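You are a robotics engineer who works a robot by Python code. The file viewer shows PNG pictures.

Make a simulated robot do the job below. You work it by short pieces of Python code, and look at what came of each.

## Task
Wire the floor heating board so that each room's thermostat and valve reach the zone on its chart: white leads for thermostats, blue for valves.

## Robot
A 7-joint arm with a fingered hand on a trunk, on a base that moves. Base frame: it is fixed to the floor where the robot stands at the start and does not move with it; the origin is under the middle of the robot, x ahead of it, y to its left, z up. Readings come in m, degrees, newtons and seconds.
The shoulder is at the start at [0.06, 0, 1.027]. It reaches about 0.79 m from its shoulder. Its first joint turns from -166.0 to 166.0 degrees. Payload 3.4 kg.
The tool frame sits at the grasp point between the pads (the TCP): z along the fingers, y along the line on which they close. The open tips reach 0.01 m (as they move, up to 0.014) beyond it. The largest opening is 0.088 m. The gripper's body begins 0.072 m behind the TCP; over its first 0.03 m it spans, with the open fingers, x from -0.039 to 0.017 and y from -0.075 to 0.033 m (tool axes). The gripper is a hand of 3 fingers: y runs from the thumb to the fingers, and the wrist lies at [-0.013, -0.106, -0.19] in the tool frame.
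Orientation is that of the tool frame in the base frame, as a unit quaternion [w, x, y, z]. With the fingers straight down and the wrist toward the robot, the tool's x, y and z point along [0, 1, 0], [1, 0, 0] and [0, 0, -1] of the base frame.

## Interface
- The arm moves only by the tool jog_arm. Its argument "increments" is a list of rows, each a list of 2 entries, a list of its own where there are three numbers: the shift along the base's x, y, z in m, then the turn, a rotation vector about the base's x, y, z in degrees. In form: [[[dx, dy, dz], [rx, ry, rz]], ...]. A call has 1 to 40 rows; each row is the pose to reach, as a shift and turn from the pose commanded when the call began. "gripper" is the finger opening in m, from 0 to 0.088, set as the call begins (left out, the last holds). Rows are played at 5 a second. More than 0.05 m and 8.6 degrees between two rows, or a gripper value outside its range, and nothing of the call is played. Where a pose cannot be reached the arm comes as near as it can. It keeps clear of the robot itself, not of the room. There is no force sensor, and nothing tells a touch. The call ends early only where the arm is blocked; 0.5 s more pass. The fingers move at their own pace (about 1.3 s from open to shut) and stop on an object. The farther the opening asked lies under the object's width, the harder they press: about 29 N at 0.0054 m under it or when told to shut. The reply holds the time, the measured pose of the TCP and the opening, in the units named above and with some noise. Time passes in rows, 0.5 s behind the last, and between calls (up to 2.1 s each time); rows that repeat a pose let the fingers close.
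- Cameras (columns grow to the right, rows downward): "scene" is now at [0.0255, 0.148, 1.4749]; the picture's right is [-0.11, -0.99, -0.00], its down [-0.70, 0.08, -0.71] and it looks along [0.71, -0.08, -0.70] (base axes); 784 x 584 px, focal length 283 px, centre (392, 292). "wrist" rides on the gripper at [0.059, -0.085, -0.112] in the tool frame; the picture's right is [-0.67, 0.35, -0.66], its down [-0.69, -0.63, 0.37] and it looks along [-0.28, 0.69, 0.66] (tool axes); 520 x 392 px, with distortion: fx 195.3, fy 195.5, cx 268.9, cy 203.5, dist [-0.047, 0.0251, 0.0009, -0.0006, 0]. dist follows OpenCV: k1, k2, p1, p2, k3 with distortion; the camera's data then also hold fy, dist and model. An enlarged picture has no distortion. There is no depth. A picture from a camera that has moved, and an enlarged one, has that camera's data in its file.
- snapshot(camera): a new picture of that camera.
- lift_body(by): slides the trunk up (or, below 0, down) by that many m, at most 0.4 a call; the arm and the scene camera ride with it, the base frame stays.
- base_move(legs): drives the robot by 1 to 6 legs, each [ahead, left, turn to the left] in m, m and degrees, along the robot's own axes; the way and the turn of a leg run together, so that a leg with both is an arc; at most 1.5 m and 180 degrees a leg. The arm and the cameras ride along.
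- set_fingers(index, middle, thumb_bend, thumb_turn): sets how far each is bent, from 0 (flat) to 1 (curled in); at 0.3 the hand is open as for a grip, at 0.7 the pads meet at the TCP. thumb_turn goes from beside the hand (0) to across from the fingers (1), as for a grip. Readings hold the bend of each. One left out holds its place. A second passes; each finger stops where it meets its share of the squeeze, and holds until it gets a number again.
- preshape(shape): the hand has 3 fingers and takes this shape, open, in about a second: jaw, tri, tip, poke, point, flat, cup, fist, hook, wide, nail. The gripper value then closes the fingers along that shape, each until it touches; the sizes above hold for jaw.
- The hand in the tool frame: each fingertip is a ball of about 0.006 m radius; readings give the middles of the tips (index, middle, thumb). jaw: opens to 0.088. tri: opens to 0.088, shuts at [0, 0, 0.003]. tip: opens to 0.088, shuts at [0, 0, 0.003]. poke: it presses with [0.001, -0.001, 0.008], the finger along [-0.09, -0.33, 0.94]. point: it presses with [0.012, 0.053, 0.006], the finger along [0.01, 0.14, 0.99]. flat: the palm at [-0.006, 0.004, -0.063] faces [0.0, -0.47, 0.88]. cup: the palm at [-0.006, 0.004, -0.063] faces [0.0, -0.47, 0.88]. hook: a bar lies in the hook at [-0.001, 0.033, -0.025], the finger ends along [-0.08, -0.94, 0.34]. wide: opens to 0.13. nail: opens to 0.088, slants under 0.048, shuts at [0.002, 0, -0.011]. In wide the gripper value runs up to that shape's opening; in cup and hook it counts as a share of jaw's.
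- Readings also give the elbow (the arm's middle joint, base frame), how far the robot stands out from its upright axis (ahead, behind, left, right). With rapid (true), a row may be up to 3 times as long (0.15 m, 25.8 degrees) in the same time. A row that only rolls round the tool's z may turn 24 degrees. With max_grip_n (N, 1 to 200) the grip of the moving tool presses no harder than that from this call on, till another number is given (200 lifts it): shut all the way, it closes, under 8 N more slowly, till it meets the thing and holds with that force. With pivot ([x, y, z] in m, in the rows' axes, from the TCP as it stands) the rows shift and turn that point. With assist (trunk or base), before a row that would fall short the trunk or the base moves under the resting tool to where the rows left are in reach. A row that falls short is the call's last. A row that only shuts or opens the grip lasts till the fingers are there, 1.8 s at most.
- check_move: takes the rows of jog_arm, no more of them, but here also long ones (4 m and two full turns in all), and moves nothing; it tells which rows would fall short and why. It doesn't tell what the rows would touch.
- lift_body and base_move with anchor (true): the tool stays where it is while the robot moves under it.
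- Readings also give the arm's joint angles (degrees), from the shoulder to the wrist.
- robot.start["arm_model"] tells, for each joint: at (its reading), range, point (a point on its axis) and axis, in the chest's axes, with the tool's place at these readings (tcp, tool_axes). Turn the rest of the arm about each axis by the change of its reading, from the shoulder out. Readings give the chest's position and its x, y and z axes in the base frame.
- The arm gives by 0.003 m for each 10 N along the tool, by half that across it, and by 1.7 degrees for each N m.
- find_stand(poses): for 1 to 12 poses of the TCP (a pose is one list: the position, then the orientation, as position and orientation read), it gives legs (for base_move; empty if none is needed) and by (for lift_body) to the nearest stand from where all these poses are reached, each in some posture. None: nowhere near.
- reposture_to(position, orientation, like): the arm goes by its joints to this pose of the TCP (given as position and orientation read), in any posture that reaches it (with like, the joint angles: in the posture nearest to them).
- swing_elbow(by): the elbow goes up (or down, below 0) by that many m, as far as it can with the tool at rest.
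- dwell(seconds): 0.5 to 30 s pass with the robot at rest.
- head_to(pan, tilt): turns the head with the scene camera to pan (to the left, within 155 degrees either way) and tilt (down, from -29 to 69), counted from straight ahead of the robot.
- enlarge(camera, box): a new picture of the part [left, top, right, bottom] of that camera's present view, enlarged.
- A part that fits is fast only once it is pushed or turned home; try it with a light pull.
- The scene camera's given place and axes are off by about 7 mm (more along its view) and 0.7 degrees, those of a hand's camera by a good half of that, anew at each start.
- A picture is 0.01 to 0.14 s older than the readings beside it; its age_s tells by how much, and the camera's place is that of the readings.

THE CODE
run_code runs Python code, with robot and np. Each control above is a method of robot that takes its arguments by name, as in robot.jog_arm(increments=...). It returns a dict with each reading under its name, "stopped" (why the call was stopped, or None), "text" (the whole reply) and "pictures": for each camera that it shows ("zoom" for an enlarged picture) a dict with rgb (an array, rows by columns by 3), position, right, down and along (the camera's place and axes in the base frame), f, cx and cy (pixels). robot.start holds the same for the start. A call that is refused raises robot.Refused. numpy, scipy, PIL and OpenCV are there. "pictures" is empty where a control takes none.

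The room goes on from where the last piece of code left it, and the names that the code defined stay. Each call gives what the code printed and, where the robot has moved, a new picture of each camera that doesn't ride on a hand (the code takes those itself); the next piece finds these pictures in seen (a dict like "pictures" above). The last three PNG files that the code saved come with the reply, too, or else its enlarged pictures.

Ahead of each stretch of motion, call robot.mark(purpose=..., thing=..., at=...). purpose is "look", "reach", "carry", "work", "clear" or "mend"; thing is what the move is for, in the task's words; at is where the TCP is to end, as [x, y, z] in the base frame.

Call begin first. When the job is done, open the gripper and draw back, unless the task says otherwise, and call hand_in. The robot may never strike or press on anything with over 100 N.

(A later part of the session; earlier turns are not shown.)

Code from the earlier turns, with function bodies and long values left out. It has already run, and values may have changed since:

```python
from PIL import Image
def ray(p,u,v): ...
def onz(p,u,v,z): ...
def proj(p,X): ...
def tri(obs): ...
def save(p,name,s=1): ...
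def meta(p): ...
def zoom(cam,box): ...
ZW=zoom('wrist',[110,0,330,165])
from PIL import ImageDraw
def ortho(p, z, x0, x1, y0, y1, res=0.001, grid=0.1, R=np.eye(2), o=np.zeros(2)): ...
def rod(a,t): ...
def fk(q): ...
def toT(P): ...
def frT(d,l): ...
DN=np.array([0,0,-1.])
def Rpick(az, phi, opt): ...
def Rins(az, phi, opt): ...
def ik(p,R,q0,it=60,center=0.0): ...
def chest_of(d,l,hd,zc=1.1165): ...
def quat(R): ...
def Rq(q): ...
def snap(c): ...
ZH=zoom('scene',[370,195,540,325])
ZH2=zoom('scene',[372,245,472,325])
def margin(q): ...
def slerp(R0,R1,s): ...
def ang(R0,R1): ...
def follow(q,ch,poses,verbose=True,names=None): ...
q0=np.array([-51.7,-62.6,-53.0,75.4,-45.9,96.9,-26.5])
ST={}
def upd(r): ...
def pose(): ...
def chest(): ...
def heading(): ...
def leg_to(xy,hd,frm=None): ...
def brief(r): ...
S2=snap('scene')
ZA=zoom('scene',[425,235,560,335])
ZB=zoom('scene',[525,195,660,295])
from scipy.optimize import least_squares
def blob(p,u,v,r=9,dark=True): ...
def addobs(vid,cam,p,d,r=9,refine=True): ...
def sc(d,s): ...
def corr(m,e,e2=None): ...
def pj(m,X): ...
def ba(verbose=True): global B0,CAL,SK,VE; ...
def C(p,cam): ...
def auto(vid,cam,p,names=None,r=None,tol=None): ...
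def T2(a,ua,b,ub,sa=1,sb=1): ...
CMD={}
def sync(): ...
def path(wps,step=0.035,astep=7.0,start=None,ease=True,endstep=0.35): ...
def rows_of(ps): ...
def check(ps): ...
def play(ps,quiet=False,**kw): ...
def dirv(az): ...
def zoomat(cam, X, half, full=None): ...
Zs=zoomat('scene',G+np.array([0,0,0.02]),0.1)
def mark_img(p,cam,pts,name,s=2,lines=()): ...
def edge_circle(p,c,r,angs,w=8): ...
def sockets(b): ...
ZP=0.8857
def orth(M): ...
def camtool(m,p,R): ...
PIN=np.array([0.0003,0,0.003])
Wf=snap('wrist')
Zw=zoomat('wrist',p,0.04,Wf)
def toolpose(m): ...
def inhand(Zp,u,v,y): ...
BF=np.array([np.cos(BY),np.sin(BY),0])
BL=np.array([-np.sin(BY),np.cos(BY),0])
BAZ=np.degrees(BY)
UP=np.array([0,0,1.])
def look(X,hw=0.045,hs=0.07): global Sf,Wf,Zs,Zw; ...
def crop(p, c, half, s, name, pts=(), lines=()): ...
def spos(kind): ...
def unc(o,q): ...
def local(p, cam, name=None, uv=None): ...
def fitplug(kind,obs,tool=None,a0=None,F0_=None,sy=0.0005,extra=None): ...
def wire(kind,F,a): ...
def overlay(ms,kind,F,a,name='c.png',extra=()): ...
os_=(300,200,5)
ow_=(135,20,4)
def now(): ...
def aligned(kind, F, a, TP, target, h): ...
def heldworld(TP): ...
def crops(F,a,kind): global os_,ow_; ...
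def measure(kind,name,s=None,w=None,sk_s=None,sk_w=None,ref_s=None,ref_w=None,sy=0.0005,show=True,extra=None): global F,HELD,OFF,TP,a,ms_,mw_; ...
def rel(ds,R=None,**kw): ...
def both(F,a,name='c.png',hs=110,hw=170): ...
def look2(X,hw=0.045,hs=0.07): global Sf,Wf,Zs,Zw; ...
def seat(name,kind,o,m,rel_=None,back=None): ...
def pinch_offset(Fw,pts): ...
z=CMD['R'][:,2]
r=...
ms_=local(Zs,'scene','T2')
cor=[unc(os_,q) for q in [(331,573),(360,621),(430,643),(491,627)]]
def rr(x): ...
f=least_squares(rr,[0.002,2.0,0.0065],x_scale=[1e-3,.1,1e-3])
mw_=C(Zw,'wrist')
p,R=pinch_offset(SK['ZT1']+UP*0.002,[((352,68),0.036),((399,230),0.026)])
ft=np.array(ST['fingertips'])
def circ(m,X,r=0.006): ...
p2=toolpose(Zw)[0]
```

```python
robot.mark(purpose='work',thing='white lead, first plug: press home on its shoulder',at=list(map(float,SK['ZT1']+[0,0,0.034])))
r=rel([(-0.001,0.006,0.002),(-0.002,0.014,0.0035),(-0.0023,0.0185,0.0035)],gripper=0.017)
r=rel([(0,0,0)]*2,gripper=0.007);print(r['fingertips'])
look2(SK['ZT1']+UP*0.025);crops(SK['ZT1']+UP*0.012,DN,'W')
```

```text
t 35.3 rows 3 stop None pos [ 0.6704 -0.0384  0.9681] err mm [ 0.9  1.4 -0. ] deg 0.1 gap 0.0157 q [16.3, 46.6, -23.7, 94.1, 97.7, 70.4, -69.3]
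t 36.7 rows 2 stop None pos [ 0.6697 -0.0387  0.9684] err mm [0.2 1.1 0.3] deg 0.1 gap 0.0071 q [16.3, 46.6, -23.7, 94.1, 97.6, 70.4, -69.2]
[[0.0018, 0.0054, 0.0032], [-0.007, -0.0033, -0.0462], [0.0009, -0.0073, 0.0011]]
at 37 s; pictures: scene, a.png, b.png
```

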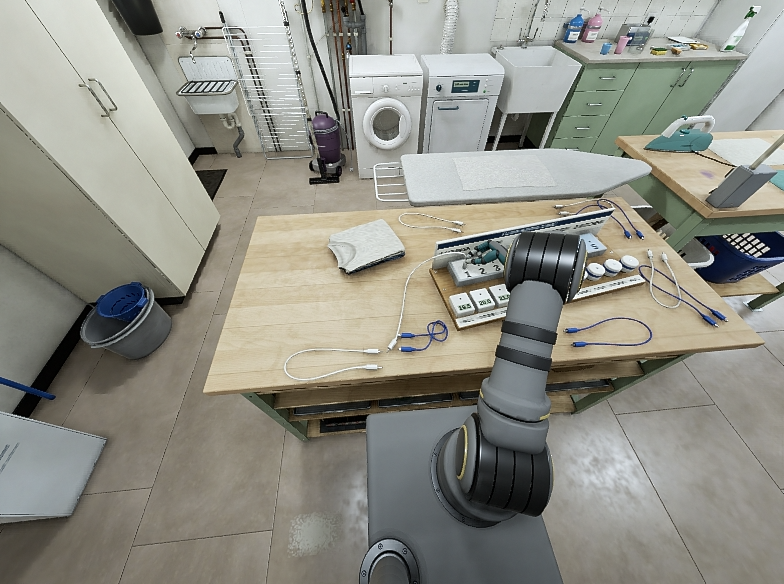

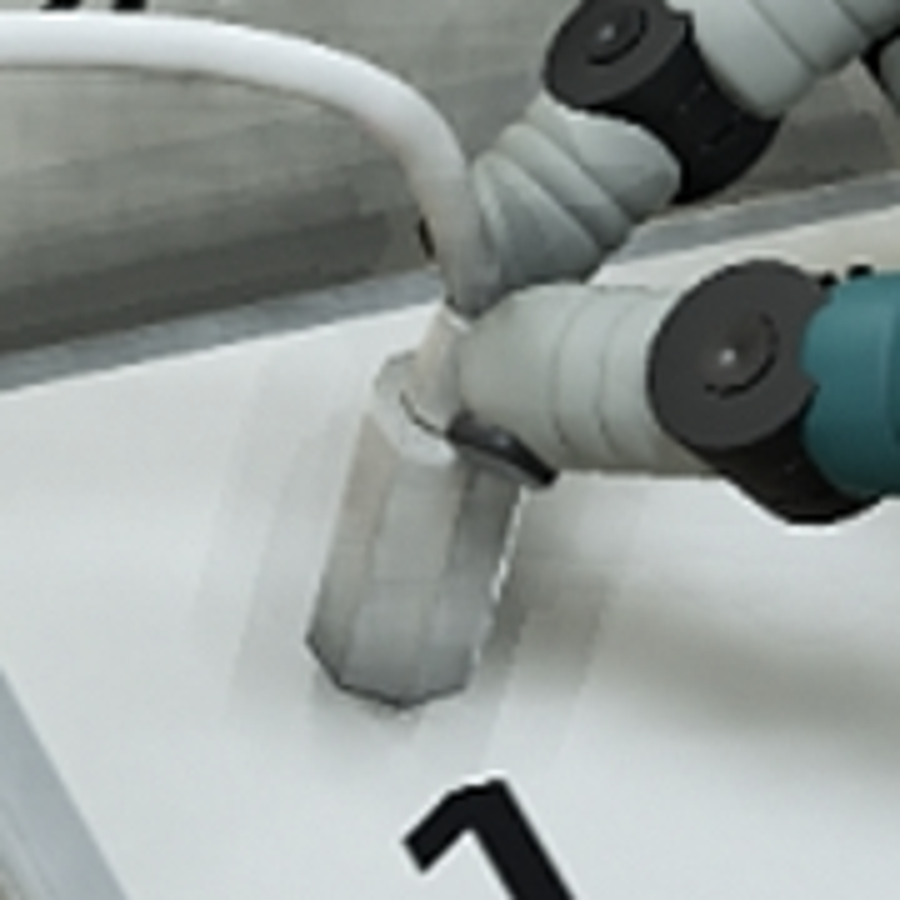

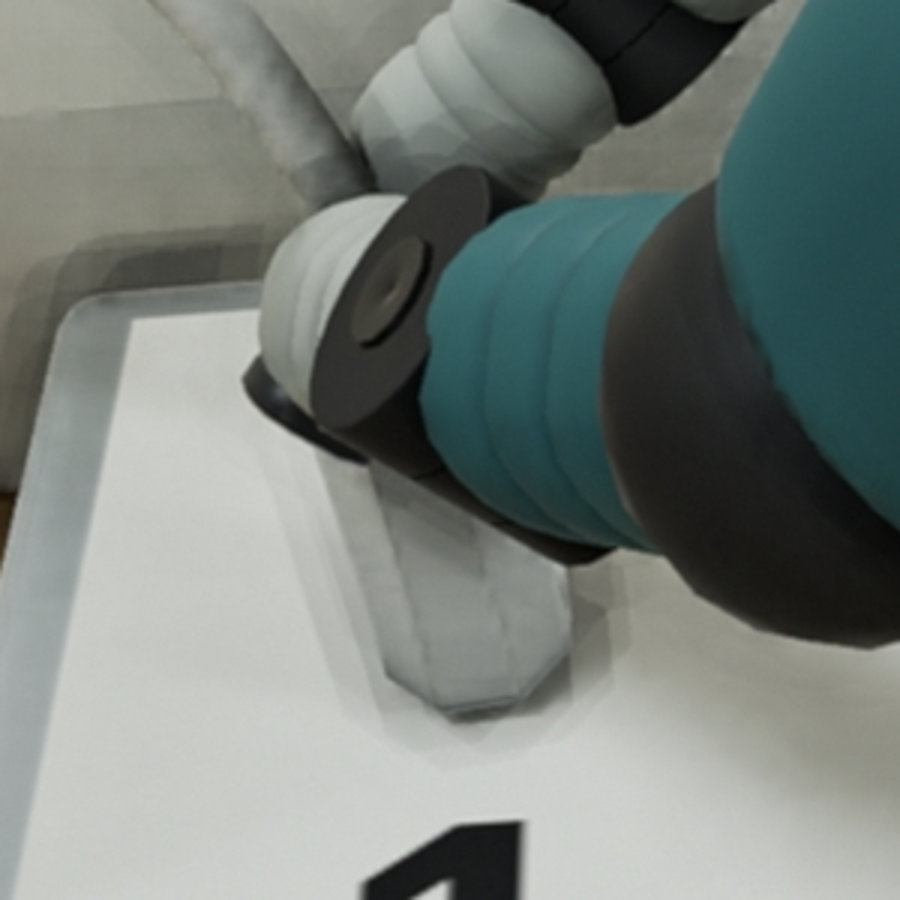

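```python
pb=np.array(ST['position'])
r=rel([(0,0.0003,-0.003),(0,0.0006,-0.006),(0,0.001,-0.009),(0,0.0015,-0.012)]);print((np.array(r['position'])-pb)*1000,r['fingertips'])
look2(SK['ZT1']+UP*0.025);crops(SK['ZT1']+UP*0.012,DN,'W')
```

```text
t 38.2 rows 4 stop None pos [ 0.6691 -0.0388  0.9613] err mm [-0.4 -0.5  5.2] deg 0.2 gap 0.0047 q [15.4, 48.0, -24.8, 93.8, 99.3, 71.2, -70.1]
[-0.6 -0.1 -7.1] [[0.0013, 0.0079, 0.0028], [-0.0073, -0.0037, -0.0413], [0.0018, -0.0088, 0.0022]]
at 38 s; pictures: scene, a.png, b.png
```

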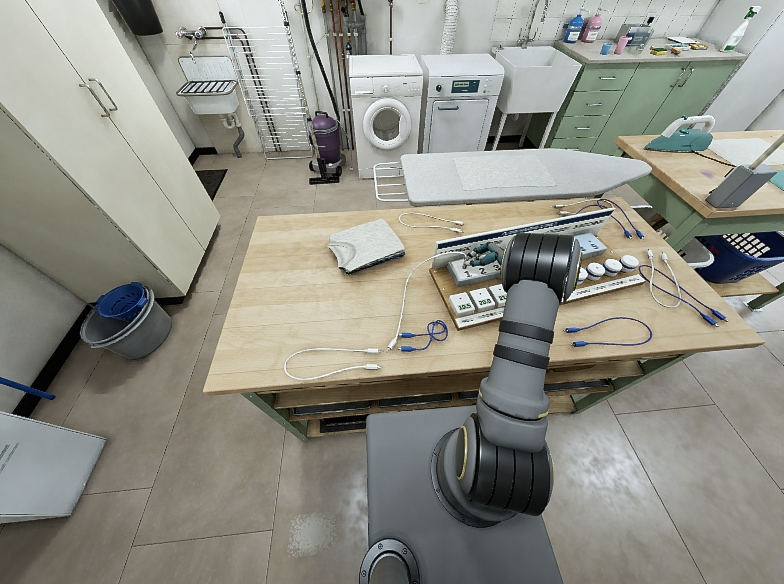

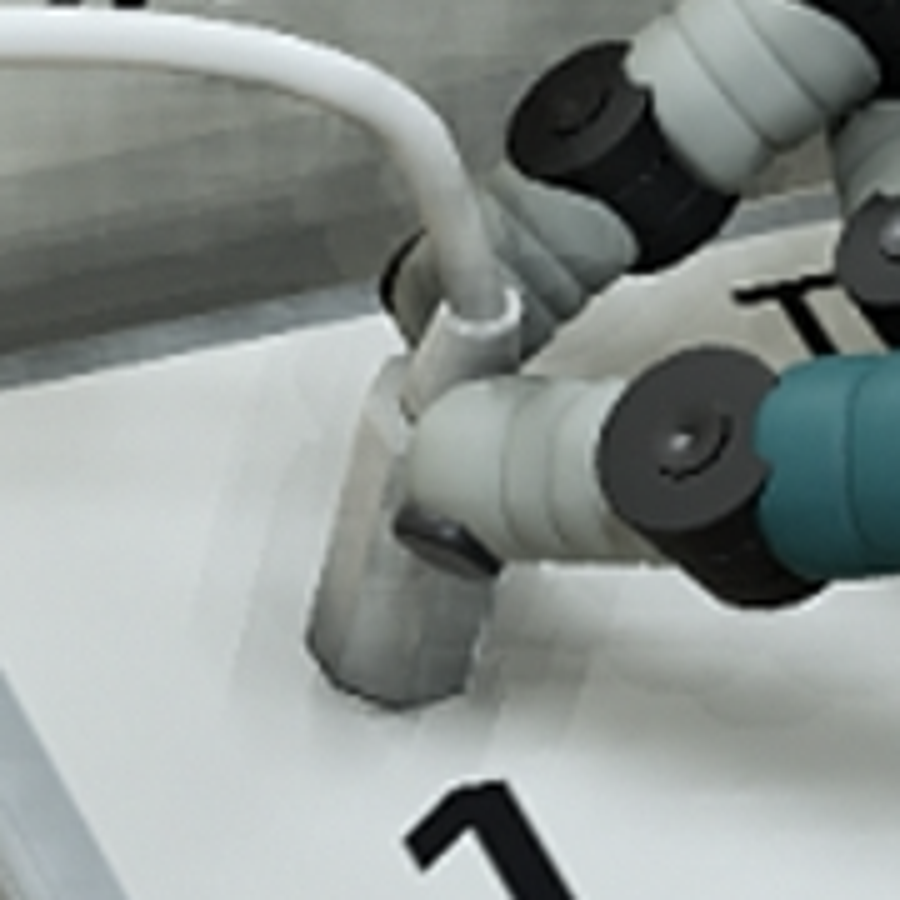

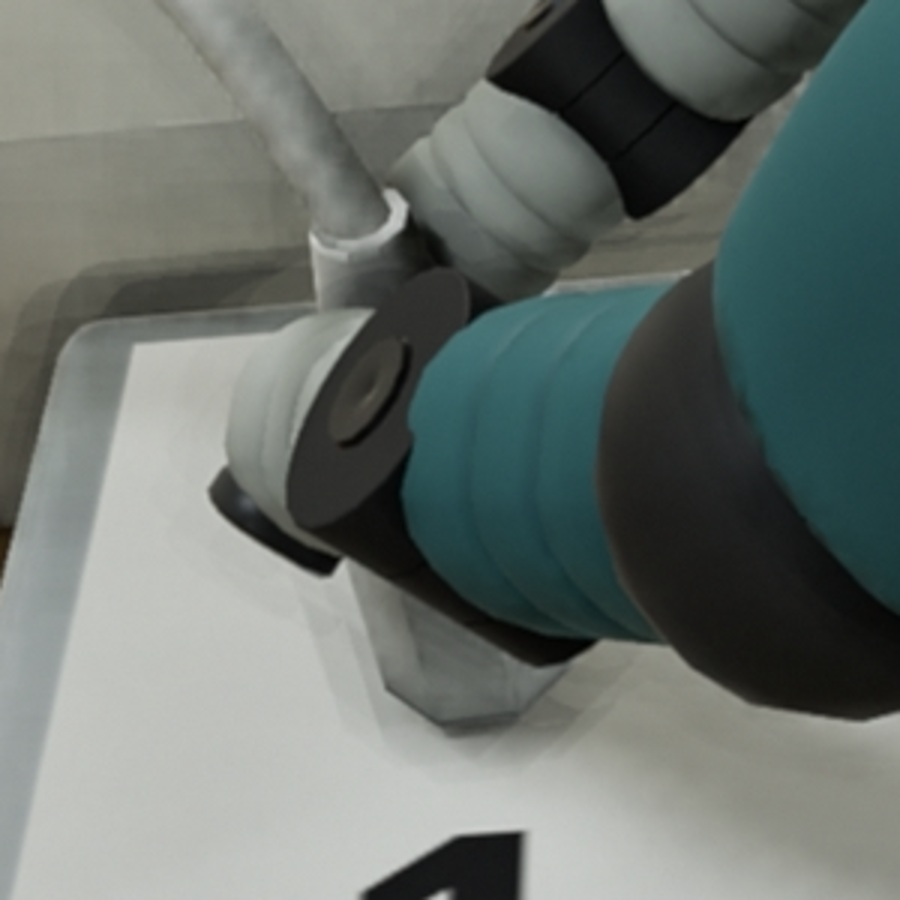

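```python
pb=np.array(ST['position'])
r=rel([(0,0.0002,-0.002),(0,0.0004,-0.004)]);print((np.array(r['position'])-pb)*1000,r['fingertips'])
look2(SK['ZT1']+UP*0.025);crops(SK['ZT1']+UP*0.012,DN,'W')
```

```text
t 39.2 rows 2 stop None pos [ 0.6703 -0.0381  0.9593] err mm [ 0.8 -0.2  7.2] deg 0.6 gap 0.0057 q [15.6, 48.6, -24.6, 93.5, 99.6, 71.2, -70.5]
[ 1.2  0.7 -2. ] [[0.0013, 0.0079, 0.0028], [-0.0073, -0.0037, -0.0413], [0.0019, -0.0098, 0.0018]]
at 39 s; pictures: scene, a.png, b.png
```

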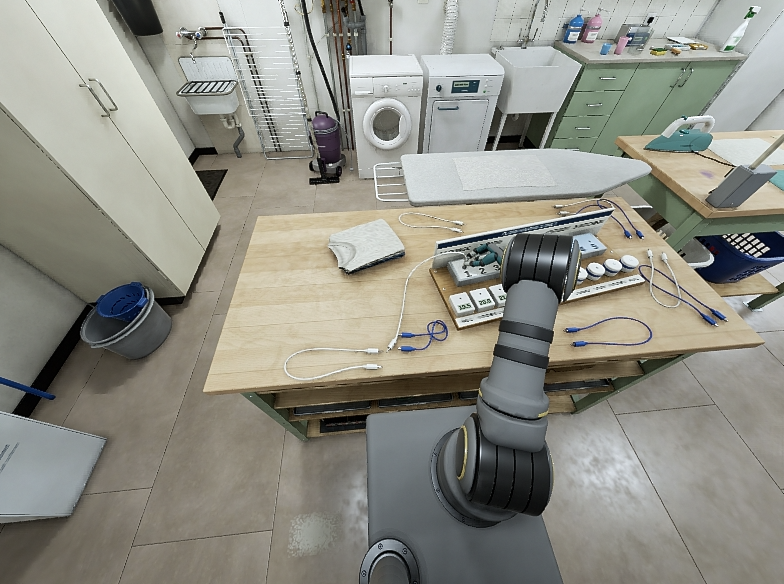

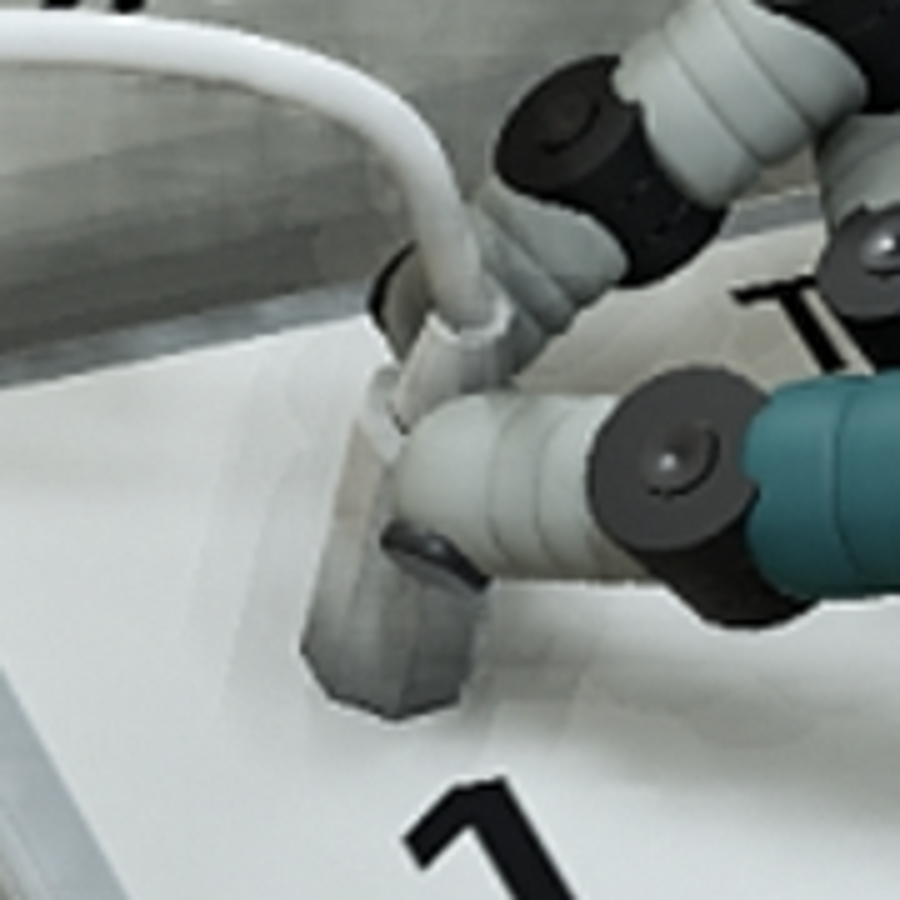

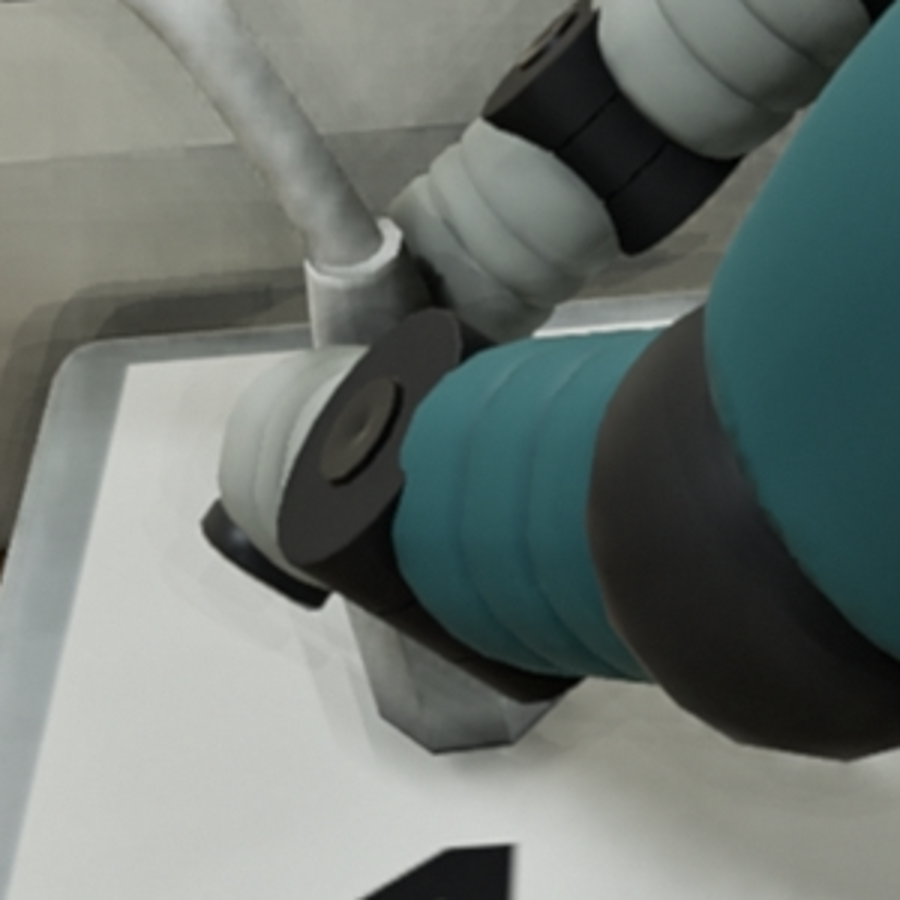

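```python
robot.mark(purpose='clear',thing='white lead, first plug',at=list(map(float,SK['ZT1']+[0,-0.03,0.055])))
z=CMD['R'][:,2]
r=rel([(0,0,0.005),(0,-0.001,0.009),np.array([0,0,0.011])-z*0.008,np.array([0,0,0.012])-z*0.02,np.array([0,0,0.012])-z*0.035],gripper=0.026);print(r['fingertips'])
look2(SK['ZT1']+UP*0.025);crops(SK['ZT1']+UP*0.012,DN,'W')
```

```text
t 40.7 rows 5 stop None pos [ 0.6721 -0.0657  0.9857] err mm [1.1 0.3 0.8] deg 0.1 gap 0.0257 q [17.9, 46.4, -26.4, 91.2, 95.4, 73.7, -66.1]
[[0.0003, 0.0193, 0.0032], [-0.0074, -0.0036, -0.0398], [-0.0008, -0.0187, 0.0011]]
at 41 s; pictures: scene, a.png, b.png
```

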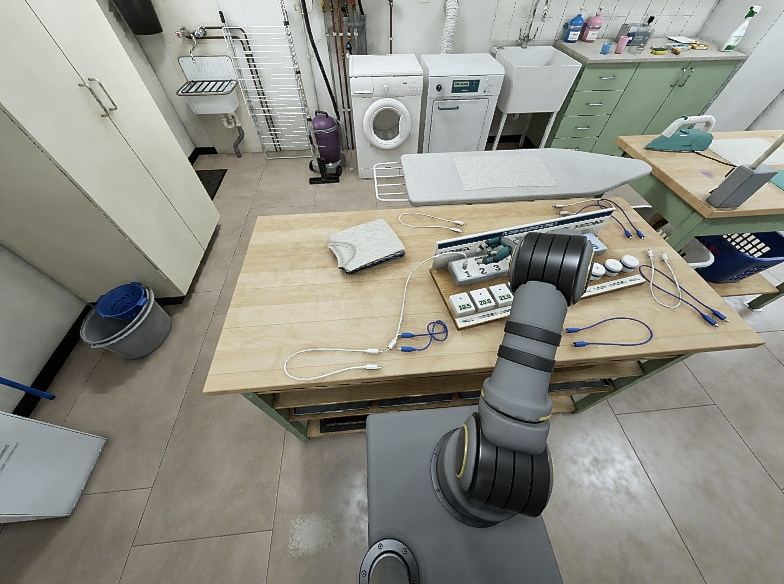

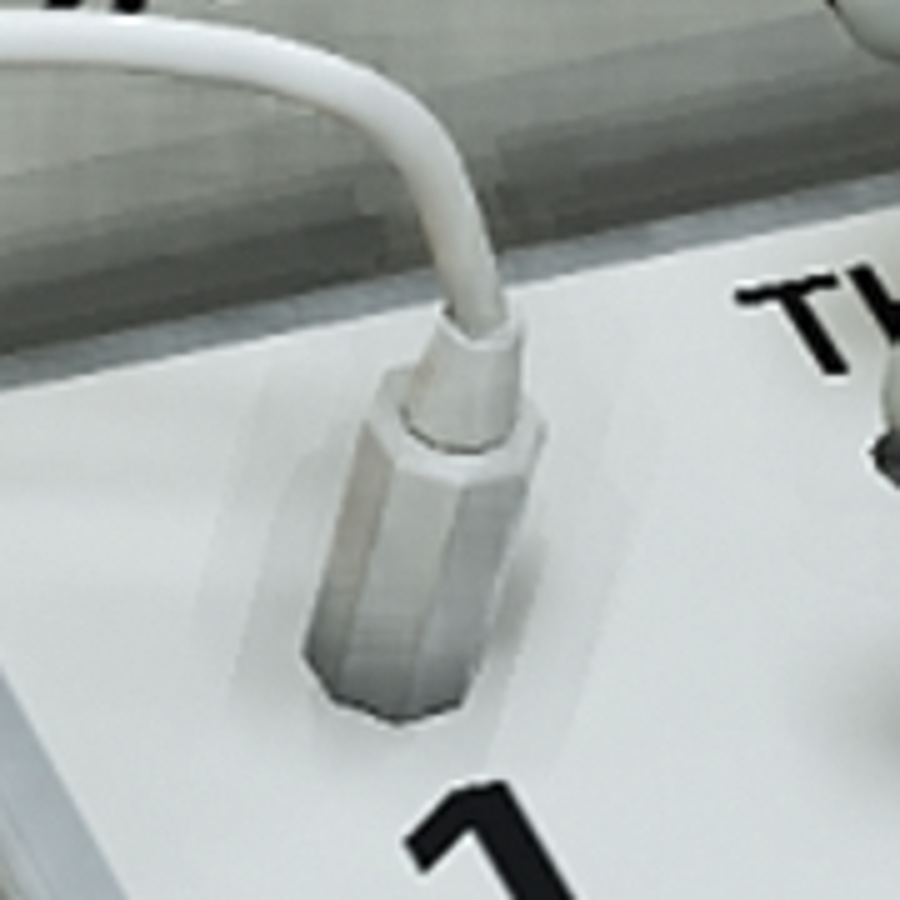

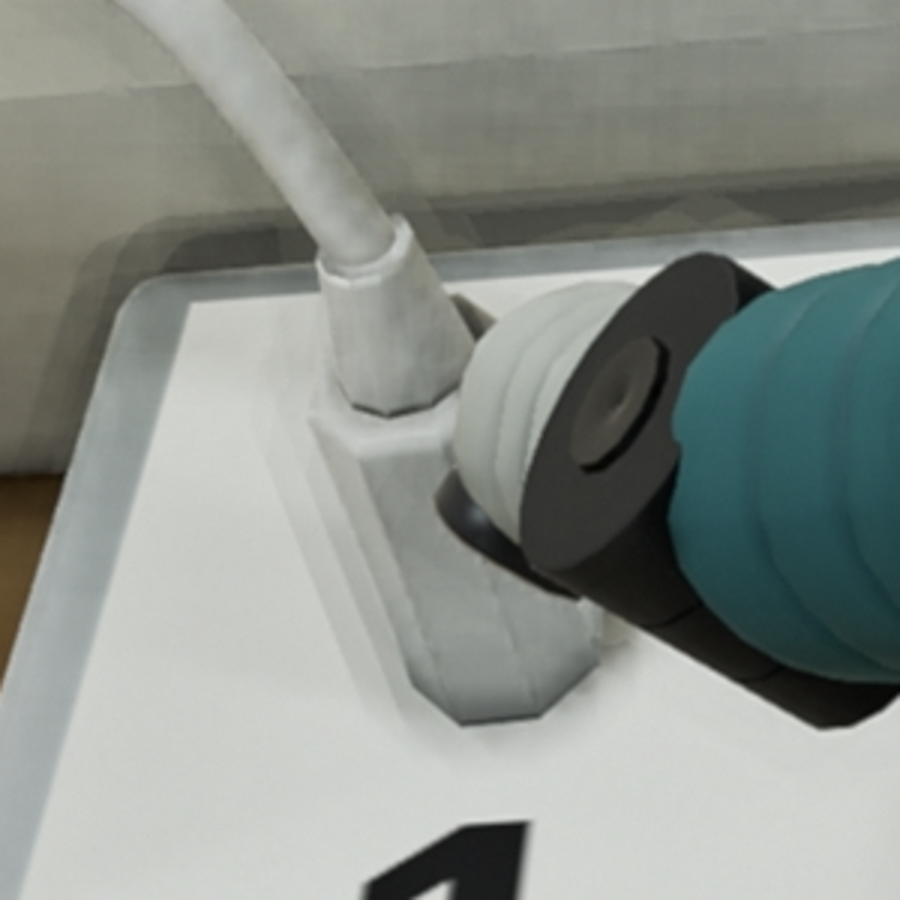

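```python
ms_=local(Zs,'scene','T2');seat('ZT1','W',os_,ms_,(483,325),(458,415))
def foot(name,o,m,qs):
    cor=[unc(o,q) for q in qs];best=None
    for a0 in np.arange(0,6.28,0.8):
        f=least_squares(lambda x:np.concatenate([pj(m,SK[name]+np.array([0.0065*np.cos(x[1]+k*np.pi/4),0.0065*np.sin(x[1]+k*np.pi/4),x[0]]))-c for k,c in enumerate(cor)]),[0.002,a0],x_scale=[1e-3,.1])
        if best is None or f.cost<best.cost: best=f
    print(name,'foot mm %.2f'%(best.x[0]*1000),np.round(best.fun,1))
foot('ZT1',os_,ms_,[(303,655),(330,702),(399,724),(463,707)])
ZK=zoom('scene',[345,305,445,380]);save(ZK,'a.png',1.5)
```

```text
scene socket shift mm [0.1916 0.1839]
ZT1 face above socket mm [('rel', np.float64(-1.98), array([2.6, 0.8])), ('back', np.float64(-1.03), array([2.1, 0.6]))]
ZT1 foot mm -0.31 [ 0.3 -0.5  0.9 -0.2  0.2  0.3 -0.1  0.8]
at 41 s; pictures: a.png
```

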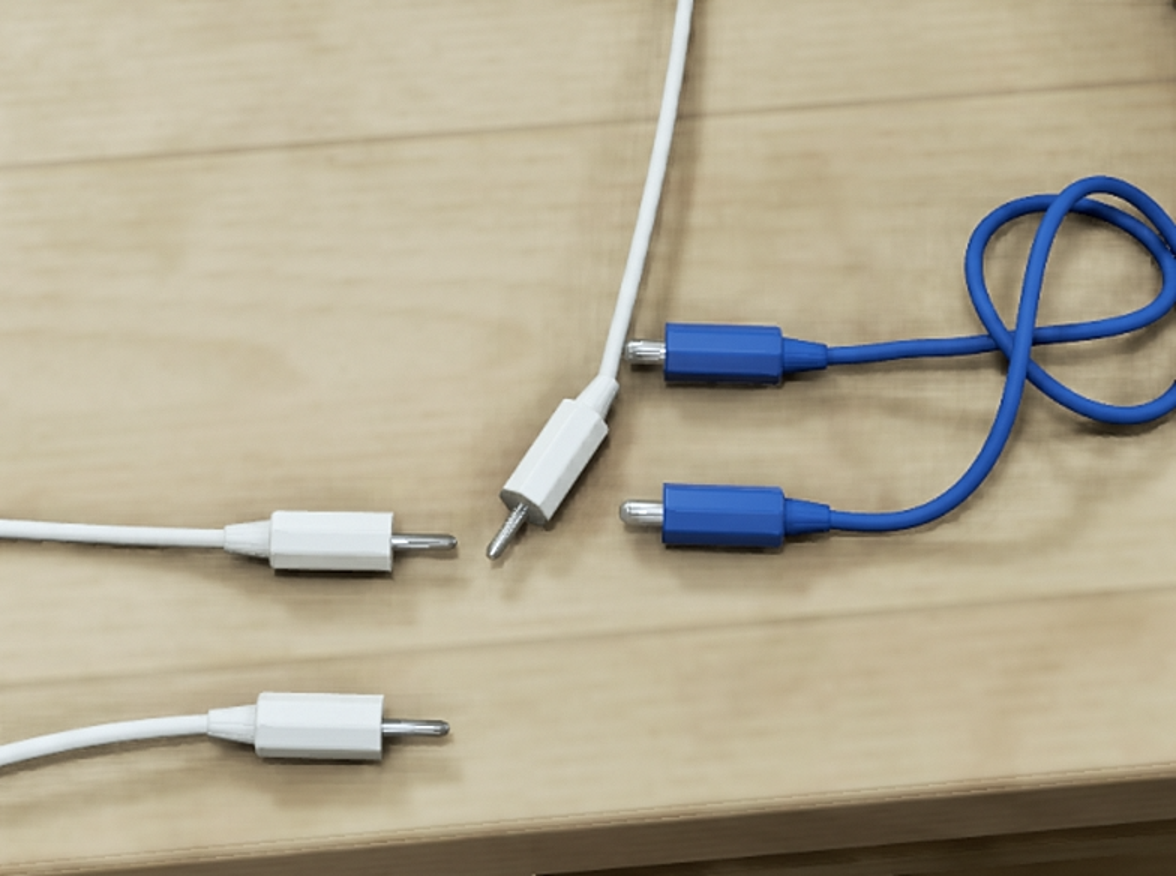

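```python
def lying(kind,p,cam,tip,rel_,s=1,z=None,back=0.0135):
    m=C(p,cam);z=ZP if z is None else z
    tp=onz(m,tip[0]/s,tip[1]/s,z);rl=onz(m,rel_[0]/s,rel_[1]/s,z);L=np.linalg.norm(tp-rl);a=(tp-rl)/L
    S=spos(kind);F=((tp-S['tip']*a)+(rl-S['rel']*a))/2;az=np.degrees(np.arctan2(a[1],a[0]))
    print('len %.4f (model %.4f) az %.1f face'%(L,S['tip']-S['rel'],az),F,'table',toT(F))
    return F,a,az
Fp,ap,az=lying('W',ZK,'scene',(494,553),(606,381),1.5)
def pickpose(F,a,phi,opt,back=0.0135,dz=-0.001):
    az=np.degrees(np.arctan2(a[1],a[0]));R=Rpick(az,phi,opt);return F-back*a+UP*dz-R@PIN,R
Pp,Rp=pickpose(Fp,ap,46,2);now()
hov=Pp+UP*0.03
ps=path([(np.array([0.60,-0.07,1.025]),slerp(CMD['R'],Rp,0.2)),(np.array([0.47,0.08,0.985]),slerp(CMD['R'],Rp,0.85)),(hov,Rp)],step=0.04)
Ri=Rins(BAZ+10,46,2);Ph=SK['T3']+UP*0.042-Ri@PIN
print(len(ps),check(ps))
o=follow(np.array(ST['joint angles']),chest(),ps[3::4]+[ps[-1],(Pp,Rp),(Pp+UP*0.1,slerp(Rp,Ri,0.2)),(Ph+UP*0.05-0.03*BF,slerp(Rp,Ri,0.8)),(Ph,Ri)])
```

```text
len 0.0480 (model 0.0483) az 160.1 face [0.3992 0.1343 0.8857] table [ 0.0641 -0.4337]
13 every row is in reach
fingertips at the last pose, as now bent (base frame): [[0.418, 0.147, 0.915], [0.443, 0.114, 0.941], [0.406, 0.111, 0.916]]
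   0 [ 20.  35. -27. 100.  76.  86. -74.] err 0.0000 0.0000 m 29 elbow [ 0.34 -0.09  1.3 ]
   1 [  9.  29. -19. 110.  64.  82. -83.] err 0.0000 0.0000 m 30 elbow [ 0.32 -0.06  1.32]
   2 [  0.  33. -10. 117.  63.  71. -93.] err 0.0000 0.0000 m 30 elbow [ 0.33 -0.03  1.31]
   3 [  0.  34.  -8. 118.  63.  69. -94.] err 0.0000 0.0000 m 29 elbow [ 0.33 -0.02  1.3 ]
   4 [  2.  40.  -6. 116.  65.  67. -98.] err 0.0000 0.0000 m 30 elbow [ 0.35 -0.02  1.28]
   5 [   0.   15.   -6.  124.   58.   68. -101.] err 0.0000 0.0000 m 23 elbow [ 0.26 -0.04  1.35]
   6 [  41.   36.   -6.   83.   47.   92. -168.] err 0.0000 0.0000 m 4 elbow [ 0.33 -0.15  1.3 ]
   7 [  79.   56.   50.   84.   15.   72. -172.] err 0.0002 0.0593 m 0 elbow [ 0.29 -0.26  1.23]
at 41 s; pictures: scene
```

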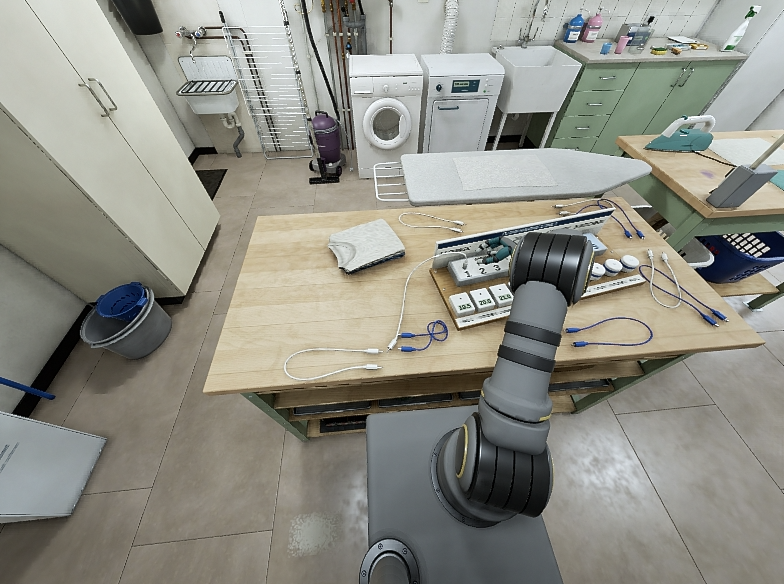

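```python
Rt=Rq([0.002,0.708,0.707,0.001]);Pt=np.array([0.2213,-0.3373,1.1821])
def onx(p,u,v,x,P=Pt,R=Rt):
    o,d=ray(C(p,'scene'),u,v);o=R.T@(o-P);d=R.T@d;return o+d*(x-o[0])/d[0]
for n,(u,v,x) in dict(iMCP=(155,237,.008),iPIP=(120,345,.004),iDIP=(105,392,.001),itip=(98,412,0),tbase=(320,238,.005),tMCP=(367,372,.002),tIP=(395,465,0),ttip=(408,522,0),mPIP=(180,348,-.014),mDIP=(258,368,-.01),mtip=(272,326,-.008),cam=(520,222,.062)).items(): print(n,onx(ZH2,u,v,x))
def hand_caps(gap=0.009):
    o=(gap-0.009)/2
    I=[(0.008,0.026,-0.063),(0.004,0.029+o*0.5,-0.028),(0.002,0.019+o*0.85,-0.009),(0.001,0.0105+o,0.003)]
    T=[(0.004,-0.023,-0.070),(0.002,-0.024-o*0.5,-0.035),(0.001,-0.018-o*0.8,-0.012),(0.0005,-0.0105-o,0.0025)]
    M=[(-0.014,0.024,-0.064),(-0.014,0.016,-0.031),(-0.01,-0.002,-0.028),(-0.008,-0.003,-0.042)]
    c=[(I[0],I[1],.0085,'finger'),(I[1],I[2],.008,'finger'),(I[2],I[3],.006,'tip'),(T[0],T[1],.012,'finger'),(T[1],T[2],.0085,'finger'),(T[2],T[3],.006,'tip'),(M[0],M[1],.0085,'finger'),(M[1],M[2],.008,'finger'),(M[2],M[3],.006,'finger')]
    for x in (0.005,-0.012,-0.027): c.append(((x,0.02,-0.072),(x*0.7-0.004,-0.035,-0.1),0.012,'palm'))
    w=np.array([-0.0127,-0.1059,-0.1898]);ax=np.array([0,0.6018,0.7986])
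    c+=[(w+ax*0.075,w+ax*0.095,0.036,'flange'),(w,w+ax*0.06,0.04,'wrist'),((0.062,-0.093,-0.12),(0.062,-0.093,-0.12),0.018,'cam')]
    return [(np.array(a,float),np.array(b,float),r,n) for a,b,r,n in c]
def body_caps(p,R,q=None,ch=None,gap=0.009):
    c=[(p+R@a,p+R@b,r,n) for a,b,r,n in hand_caps(gap)]
    if q is not None:
        o,Cc=ch;_,_,pts,axs=fk(q);pts=pts@Cc.T+o;axs=axs@Cc.T
        c+=[(pts[5]-axs[5]*0.02,pts[5]+axs[5]*0.02,0.047,'j6'),(pts[4],pts[5],0.042,'fore'),(pts[3],pts[4],0.045,'fore'),(pts[3]-axs[3]*0.025,pts[3]+axs[3]*0.025,0.06,'elbow'),(pts[1],pts[3],0.05,'upper')]
    return c
def segdist(a,b,c,d):
    u=b-a;v=d-c;w=a-c;A=u@u+1e-12;B=u@v;Cc=v@v+1e-12;D=u@w;E=v@w;den=A*Cc-B*B
    s=np.clip((B*E-Cc*D)/den,0,1) if den>1e-14 else 0.
    t=np.clip((B*s+E)/Cc,0,1);s=np.clip((B*t-D)/A,0,1);return np.linalg.norm(w+s*u-t*v)
def vis(cam,X,caps): return min((round((segdist(cam,X,a,b)-r)*1000,1),n) for a,b,r,n in caps)
def drawcaps(p,cam,caps,name,s=1.5):
    m=C(p,cam);im=Image.fromarray(p['rgb']).resize((int(p['rgb'].shape[1]*s),int(p['rgb'].shape[0]*s)));d=ImageDraw.Draw(im)
    for a,b,r,n in caps:
        for t in np.linspace(0,1,4):
            X=a+(b-a)*t;d.line([tuple(x*s) for x in circ(m,X,r)],fill=(255,0,0))
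    im.save(name)
p,R=toolpose(Wf);Zx=zoom('scene',[440,190,620,330])
drawcaps(Zx,'scene',body_caps(p,R,np.array(ST['joint angles']),chest(),0.026),'a.png')
drawcaps(ZH,'scene',body_caps(Pt,Rt,q0,(np.array([0,0,1.0265]),np.eye(3)),0.088),'b.png',1.2)
```

```text
iMCP [ 0.008   0.0269 -0.0642]
iPIP [ 0.004   0.0408 -0.0252]
iDIP [ 0.001   0.0479 -0.006 ]
itip [0.     0.0511 0.0023]
tbase [ 0.005  -0.0197 -0.0759]
tMCP [ 0.002  -0.0335 -0.0401]
tIP [ 0.     -0.0423 -0.0136]
ttip [ 0.     -0.0472  0.0026]
mPIP [-0.014   0.0325 -0.0179]
mDIP [-0.01    0.005  -0.0225]
mtip [-0.008   0.0001 -0.0382]
cam [ 0.062  -0.0939 -0.1257]
at 41 s; pictures: a.png, b.png
```

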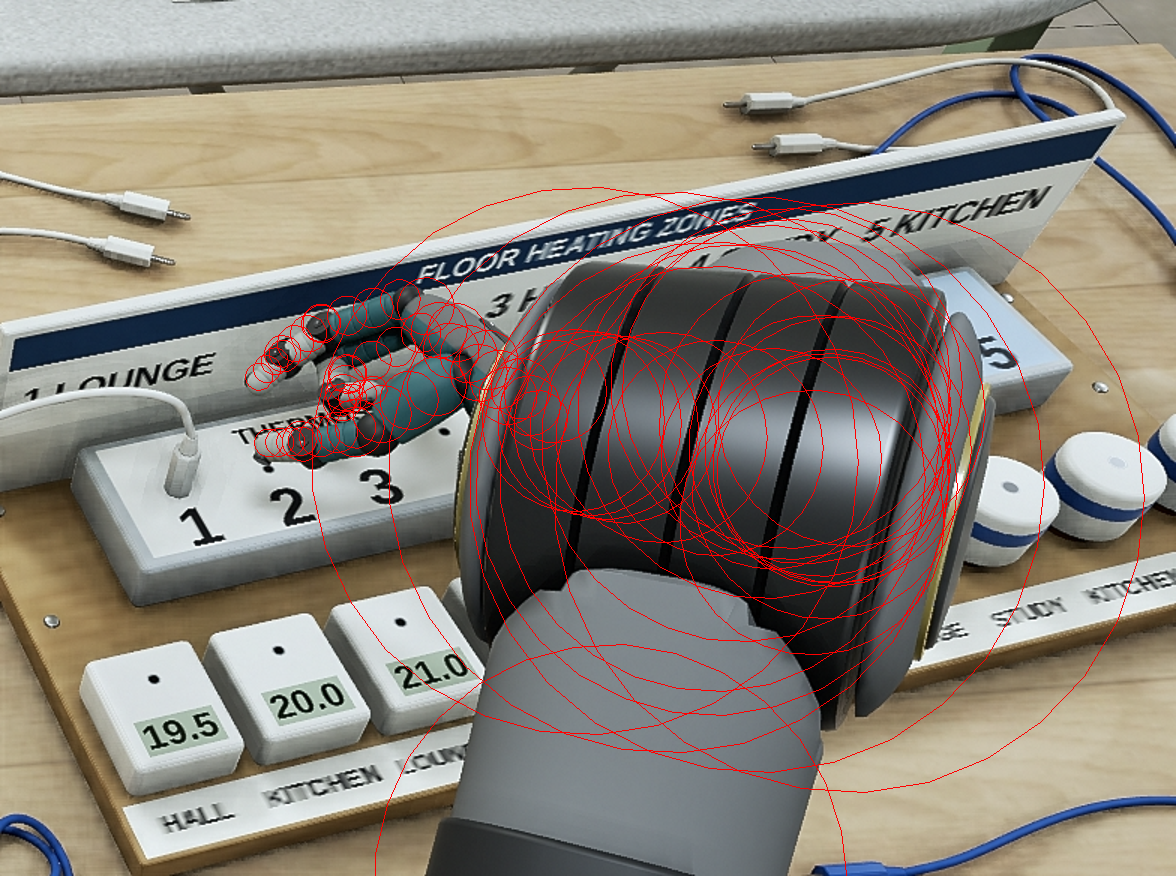

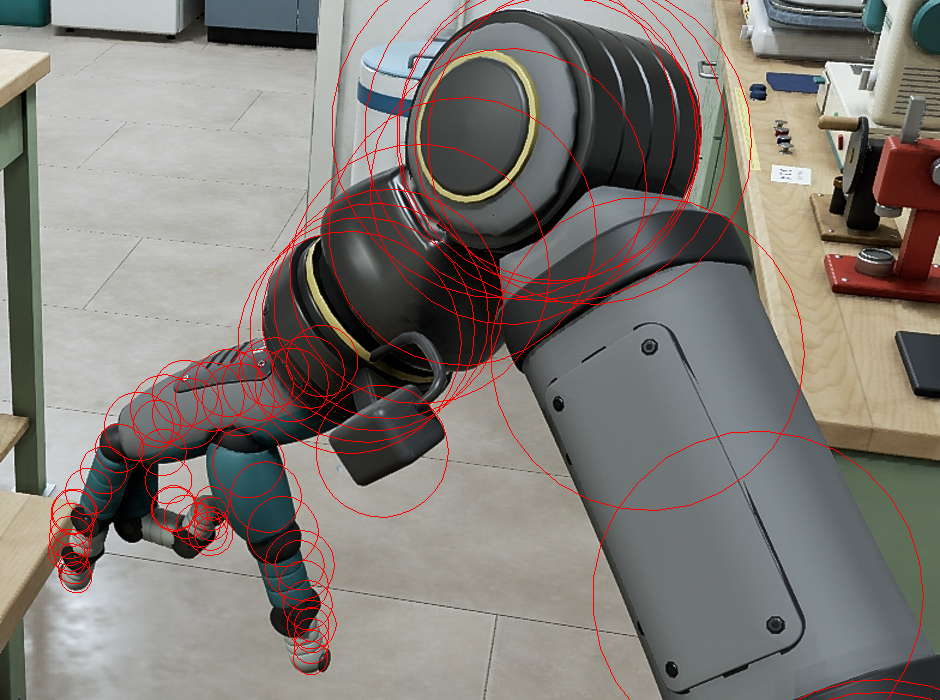

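```python
_hc=hand_caps
def hand_caps(gap=0.009):
    c=_hc(gap);M=[np.array(m) for m in [(-0.014,0.024,-0.064),(-0.014,0.028,-0.022),(-0.01,0.003,-0.025),(-0.008,-0.003,-0.042)]]
    c[6:9]=[(M[0],M[1],.0085,'mid'),(M[1],M[2],.0075,'mid'),(M[2],M[3],.006,'mid')];c[-1]=(np.array([0.062,-0.094,-0.124]),)*2+(0.019,'cam');return c
def body_caps(p,R,q=None,ch=None,gap=0.009):
    c=[(p+R@a,p+R@b,r,n) for a,b,r,n in hand_caps(gap)]
    if q is not None:
        o,Cc=ch;_,_,pts,axs=fk(q);pts=pts@Cc.T+o;axs=axs@Cc.T
        c+=[(pts[5]-axs[5]*0.015,pts[5]+axs[5]*0.015,0.043,'j6'),(pts[4],pts[5],0.037,'fore'),(pts[3],pts[4],0.04,'fore'),(pts[3]-axs[3]*0.012,pts[3]+axs[3]*0.012,0.053,'elbow'),(pts[1],pts[3],0.042,'upper')]
    return c
HEAD=chest()[1].T@(C(Sf,'scene')['position']-chest()[0]);print(HEAD)
def headpos(ch): return ch[0]+ch[1]@HEAD
def evalins(q,ch,Pp,Rp,name,beta,phi,opt):
    Ri=Rins(BAZ+beta,phi,opt);Ph=SK[name]+UP*0.033-Ri@PIN
    o=follow(q,ch,[(Pp+UP*0.1,slerp(Rp,Ri,0.2)),(Ph+UP*0.06-0.03*BF,slerp(Rp,Ri,0.8)),(Ph,Ri)],verbose=False);qq,e=o[-1][:2]
    caps=body_caps(Ph,Ri,qq,ch);h=headpos(ch)
    print(name,'opt',opt,'beta',beta,np.round(qq),'err %.4f worst %.3f m %.0f'%(e,max(x[2] for x in o),min(x[3] for x in o)),'vis sock',vis(h,SK[name],caps),'tip',vis(h,SK[name]+UP*0.007,caps),'rel',vis(h,SK[name]+UP*0.055,caps))
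    return qq
qn=np.array(ST['joint angles']);ch=chest()
for opt,phi in((2,46),(1,47)):
    Pp,Rp=pickpose(Fp,ap,phi,opt);o=follow(qn,ch,[(Pp+UP*0.12,slerp(CMD['R'],Rp,0.7)),(Pp,Rp)]);qp=o[-1][0]
    for b in ((-60,-40,-20,-10,0,10) if opt==2 else (30,50,70,90)): evalins(qp,ch,Pp,Rp,'T3',b,phi,opt)
```

```text
[0.0189 0.1511 0.4326]
   0 [ -4.  12. -17. 133.  71.  68. -82.] err 0.0000 0.0000 m 14 elbow [ 0.25 -0.04  1.35]
   1 [ -3.  40. -12. 116.  67.  70. -99.] err 0.0000 0.0000 m 19 elbow [ 0.35 -0.01  1.28]
T3 opt 2 beta -60 [ -38.   56.  -78.  132.  133.   68. -172.] err 0.0002 worst 0.140 m 0 vis sock (np.float64(-36.5), 'fore') tip (np.float64(-34.5), 'fore') rel (np.float64(-13.3), 'fore')
T3 opt 2 beta -40 [ -27.   71.  -81.  124.  130.   97. -172.] err 0.0245 worst 0.122 m 0 vis sock (np.float64(-28.2), 'fore') tip (np.float64(-31.2), 'fore') rel (np.float64(-20.9), 'fore')
T3 opt 2 beta -20 [  91.   45.   55.  110.   35.   39. -172.] err 0.0005 worst 0.112 m 0 vis sock (np.float64(-1.7), 'finger') tip (np.float64(-5.9), 'finger') rel (np.float64(-4.6), 'palm')
T3 opt 2 beta -10 [  86.   48.   51.  102.   28.   50. -172.] err 0.0002 worst 0.103 m 0 vis sock (np.float64(-0.8), 'finger') tip (np.float64(-5.2), 'finger') rel (np.float64(-2.8), 'palm')
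T3 opt 2 beta 0 [  83.   52.   50.   94.   21.   61. -172.] err 0.0002 worst 0.087 m 0 vis sock (np.float64(-1.2), 'finger') tip (np.float64(-5.6), 'finger') rel (np.float64(-0.4), 'mid')
T3 opt 2 beta 10 [  79.   58.   51.   84.   13.   71. -172.] err 0.0002 worst 0.069 m 0 vis sock (np.float64(0.7), 'finger') tip (np.float64(-2.7), 'finger') rel (np.float64(0.5), 'mid')
   0 [-54.  14. -34. 110.  -1.  77. 105.] err 0.0000 0.0000 m 20 elbow [0.21 0.01 1.35]
   1 [-37.  58. -29.  82.  21. 102. 111.] err 0.0000 0.0000 m 13 elbow [0.32 0.11 1.22]
T3 opt 1 beta 30 [ -81.  -43. -119.  129.  -28.  -14.   36.] err 0.0000 worst 0.000 m 17 vis sock (np.float64(7.9), 'finger') tip (np.float64(3.9), 'finger') rel (np.float64(10.8), 'cam')
T3 opt 1 beta 50 [ 14.  37. -37. 115. 103.  64. -74.] err 0.0000 worst 0.000 m 18 vis sock (np.float64(9.2), 'tip') tip (np.float64(4.7), 'tip') rel (np.float64(-2.9), 'elbow')
T3 opt 1 beta 70 [ 25.  44. -29.  97.  86.  75. -73.] err 0.0000 worst 0.000 m 18 vis sock (np.float64(10.8), 'tip') tip (np.float64(6.5), 'tip') rel (np.float64(15.2), 'finger')
T3 opt 1 beta 90 [ 33.  53. -20.  76.  71.  86. -71.] err 0.0000 worst 0.000 m 18 vis sock (np.float64(13.4), 'tip') tip (np.float64(9.3), 'tip') rel (np.float64(15.2), 'finger')
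at 41 s; pictures: none, as the robot has not moved
```

```python
ZT=0.8797
def toB(X): d=np.atleast_2d(X)-SK['ZT1'];return np.stack([d@BF,d@BL,np.atleast_2d(X)[:,2]],1)
def frB(f,l,z): X=SK['ZT1']+f*BF+l*BL;X[2]=z;return X
cA=C(ZA,'scene');cB=C(ZB,'scene')
for n,m,(u,v),z in [('boardFL',cA,(190,541),0.897),('boardBL',cA,(26,192),0.897),('boardFR',cB,(703,499),0.897),('ctlFL',cA,(190,268),0.929),('ctlBL',cA,(133,153),0.929),('ctlFR',cB,(479,308),0.929),('th1BL',cA,(140,352),0.923),('th1FR',cA,(288,428),0.923),('signBL',cA,(41,197),0.897)]: print(n,toB(onz(m,u,v,z)))
print(toB(tri([(C(ZA,'scene'),65,38),(C(ZW,'wrist'),153,29)])[0]),toB(tri([(C(ZB,'scene'),524,73),(C(ZW,'wrist'),491,326)])[0]))
cS=C(S2,'scene')
for n,(u,v) in dict(FL=(203,391),FR=(766,343),BL=(257,216),BR=(613,196)).items(): X=onz(cS,u,v,ZT);print(n,X,toT(X))
for (u,v) in [(346,272),(405,253),(383,219),(328,235)]: print(onz(cS,u,v,0.9))
```

```text
boardFL [[-0.1662  0.087   0.897 ]]
boardBL [[0.0523 0.0847 0.897 ]]
boardFR [[-0.1657 -0.5151  0.897 ]]
ctlFL [[-0.042   0.0392  0.929 ]]
ctlBL [[0.0365 0.0363 0.929 ]]
ctlFR [[-0.0414 -0.462   0.929 ]]
th1BL [[-0.0788  0.0793  0.923 ]]
th1FR [[-0.1365  0.0314  0.923 ]]
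signBL [[0.0469 0.0784 0.897 ]]
[[0.0514 0.0775 1.0043]] [[ 0.0471 -0.5103  1.006 ]]
FL [0.2158 0.5354 0.8797] [-0.0051  0.0019]
FR [ 0.5971 -0.8195  0.8797] [-0.001  -1.4056]
BL [0.8346 0.7149 0.8797] [0.6392 0.009 ]
BR [ 1.22   -0.6153  0.8797] [ 0.6538 -1.3759]
[0.6133 0.3078 0.9   ]
[0.7261 0.1466 0.9   ]
[0.8797 0.2498 0.9   ]
[0.7619 0.4139 0.9   ]
at 41 s; pictures: none, as the robot has not moved
```

```python
BOX={'board':(-0.167,0.056,-0.516,0.087,0.87,0.897),'ctl':(-0.044,0.039,-0.464,0.04,0.87,0.9293),'sign':(0.045,0.055,-0.512,0.08,0.87,1.006),'therm':(-0.138,-0.077,-0.21,0.081,0.87,0.9232),'valves':(-0.135,-0.088,-0.51,-0.222,0.87,0.937)}
PLUGGED={'ZT1':'W'}
def boxd(P,b):
    lo=np.array(b[0::2]);hi=np.array(b[1::2]);d=np.maximum(lo-P,P-hi);return np.linalg.norm(np.maximum(d,0),axis=1)+np.minimum(d.max(1),0)
def clear(caps,skip=()):
    out={}
    P=np.concatenate([a+np.outer(np.linspace(0,1,5),b-a) for a,b,r,n in caps]);r=np.repeat([c[2] for c in caps],5);nm=np.repeat([c[3] for c in caps],5)
    PB=toB(P);PT=np.c_[toT(P),P[:,2]]
    D={k:boxd(PB,b)-r for k,b in BOX.items()}
    D['table']=boxd(PT,(-0.004,0.65,-1.405,0.005,0.84,ZT))-r
    D['shirt']=boxd(np.c_[(P[:,:2]-[0.745,0.28])@np.array([[0.83,-0.56],[0.56,0.83]]),P[:,2]],(-0.1,0.1,-0.11,0.11,0.87,0.915))-r
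    D['iron']=boxd(PT,(0.66,1.1,-1.6,-0.3,0.8,0.93))-r
    for k in PLUGGED:
        if k in skip: continue
        d=P-SK[k];h=np.clip(d[:,2],0,0.032);D['plug'+k]=np.linalg.norm(d-np.outer(h,UP),axis=1)-0.0065-r
    return {k:(round(float(v.min())*1000,1),str(nm[v.argmin()])) for k,v in D.items()}
def audit(ps,gap=0.009,q=None,ch=None,skip=(),lim=25,show=True):
    q=np.array(ST['joint angles']) if q is None else q;ch=ch or chest()
    o=follow(q,ch,ps,verbose=False);worst={}
    for i,((p,R),x) in enumerate(zip(ps,o)):
        for k,(d,n) in clear(body_caps(p,R,x[0],ch,gap),skip).items():
            if k not in worst or d<worst[k][0]: worst[k]=(d,n,i)
    Q=np.array([x[0] for x in o])
    if show: print('rows',len(ps),'end q',np.round(Q[-1]),'err %.4f margin %.0f'%(max(x[2] for x in o),min(x[3] for x in o)),'max dq %.0f'%np.abs(np.diff(np.r_[[q],Q],axis=0)).max(),'min|q6| %.0f'%np.abs(Q[:,5]).min(),{k:v for k,v in worst.items() if v[0]<lim})
    return Q
Pp,Rp=pickpose(Fp,ap,47,1);hov=Pp+UP*0.03;now()
print(ang(CMD['R'],Rp))
ps=path([(np.array([0.60,-0.07,1.04]),slerp(CMD['R'],Rp,0.2)),(np.array([0.46,0.08,1.0]),slerp(CMD['R'],Rp,0.8)),(hov,Rp)],step=0.04,astep=8)
Q=audit(ps+[(Pp,Rp)],0.022);print(check(ps));print(np.round(Q[::3]))
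```

```text
141.63375676912167
rows 21 end q [-33.  56. -22.  82.  16. 100. 115.] err 0.0000 margin 12 max dq 21 min|q6| 38 {'table': (-1.5, 'tip', 20)}
every row is in reach
fingertips at the last pose, as now bent (base frame): [[0.405, 0.111, 0.915], [0.435, 0.124, 0.951], [0.418, 0.147, 0.916]]
[[ 17.  41. -27.  96.  92.  70. -64.]
 [  3.  16. -36. 113.  69.  50. -37.]
 [-15.   3. -40. 120.  24.  38.  15.]
 [-25.   2. -33. 117.  -7.  51.  66.]
 [-32.  14. -29. 107.  -7.  73.  88.]
 [-35.  30. -27.  95.   2.  92. 102.]
 [-34.  48. -24.  85.  13. 102. 113.]]
at 41 s; pictures: scene
```

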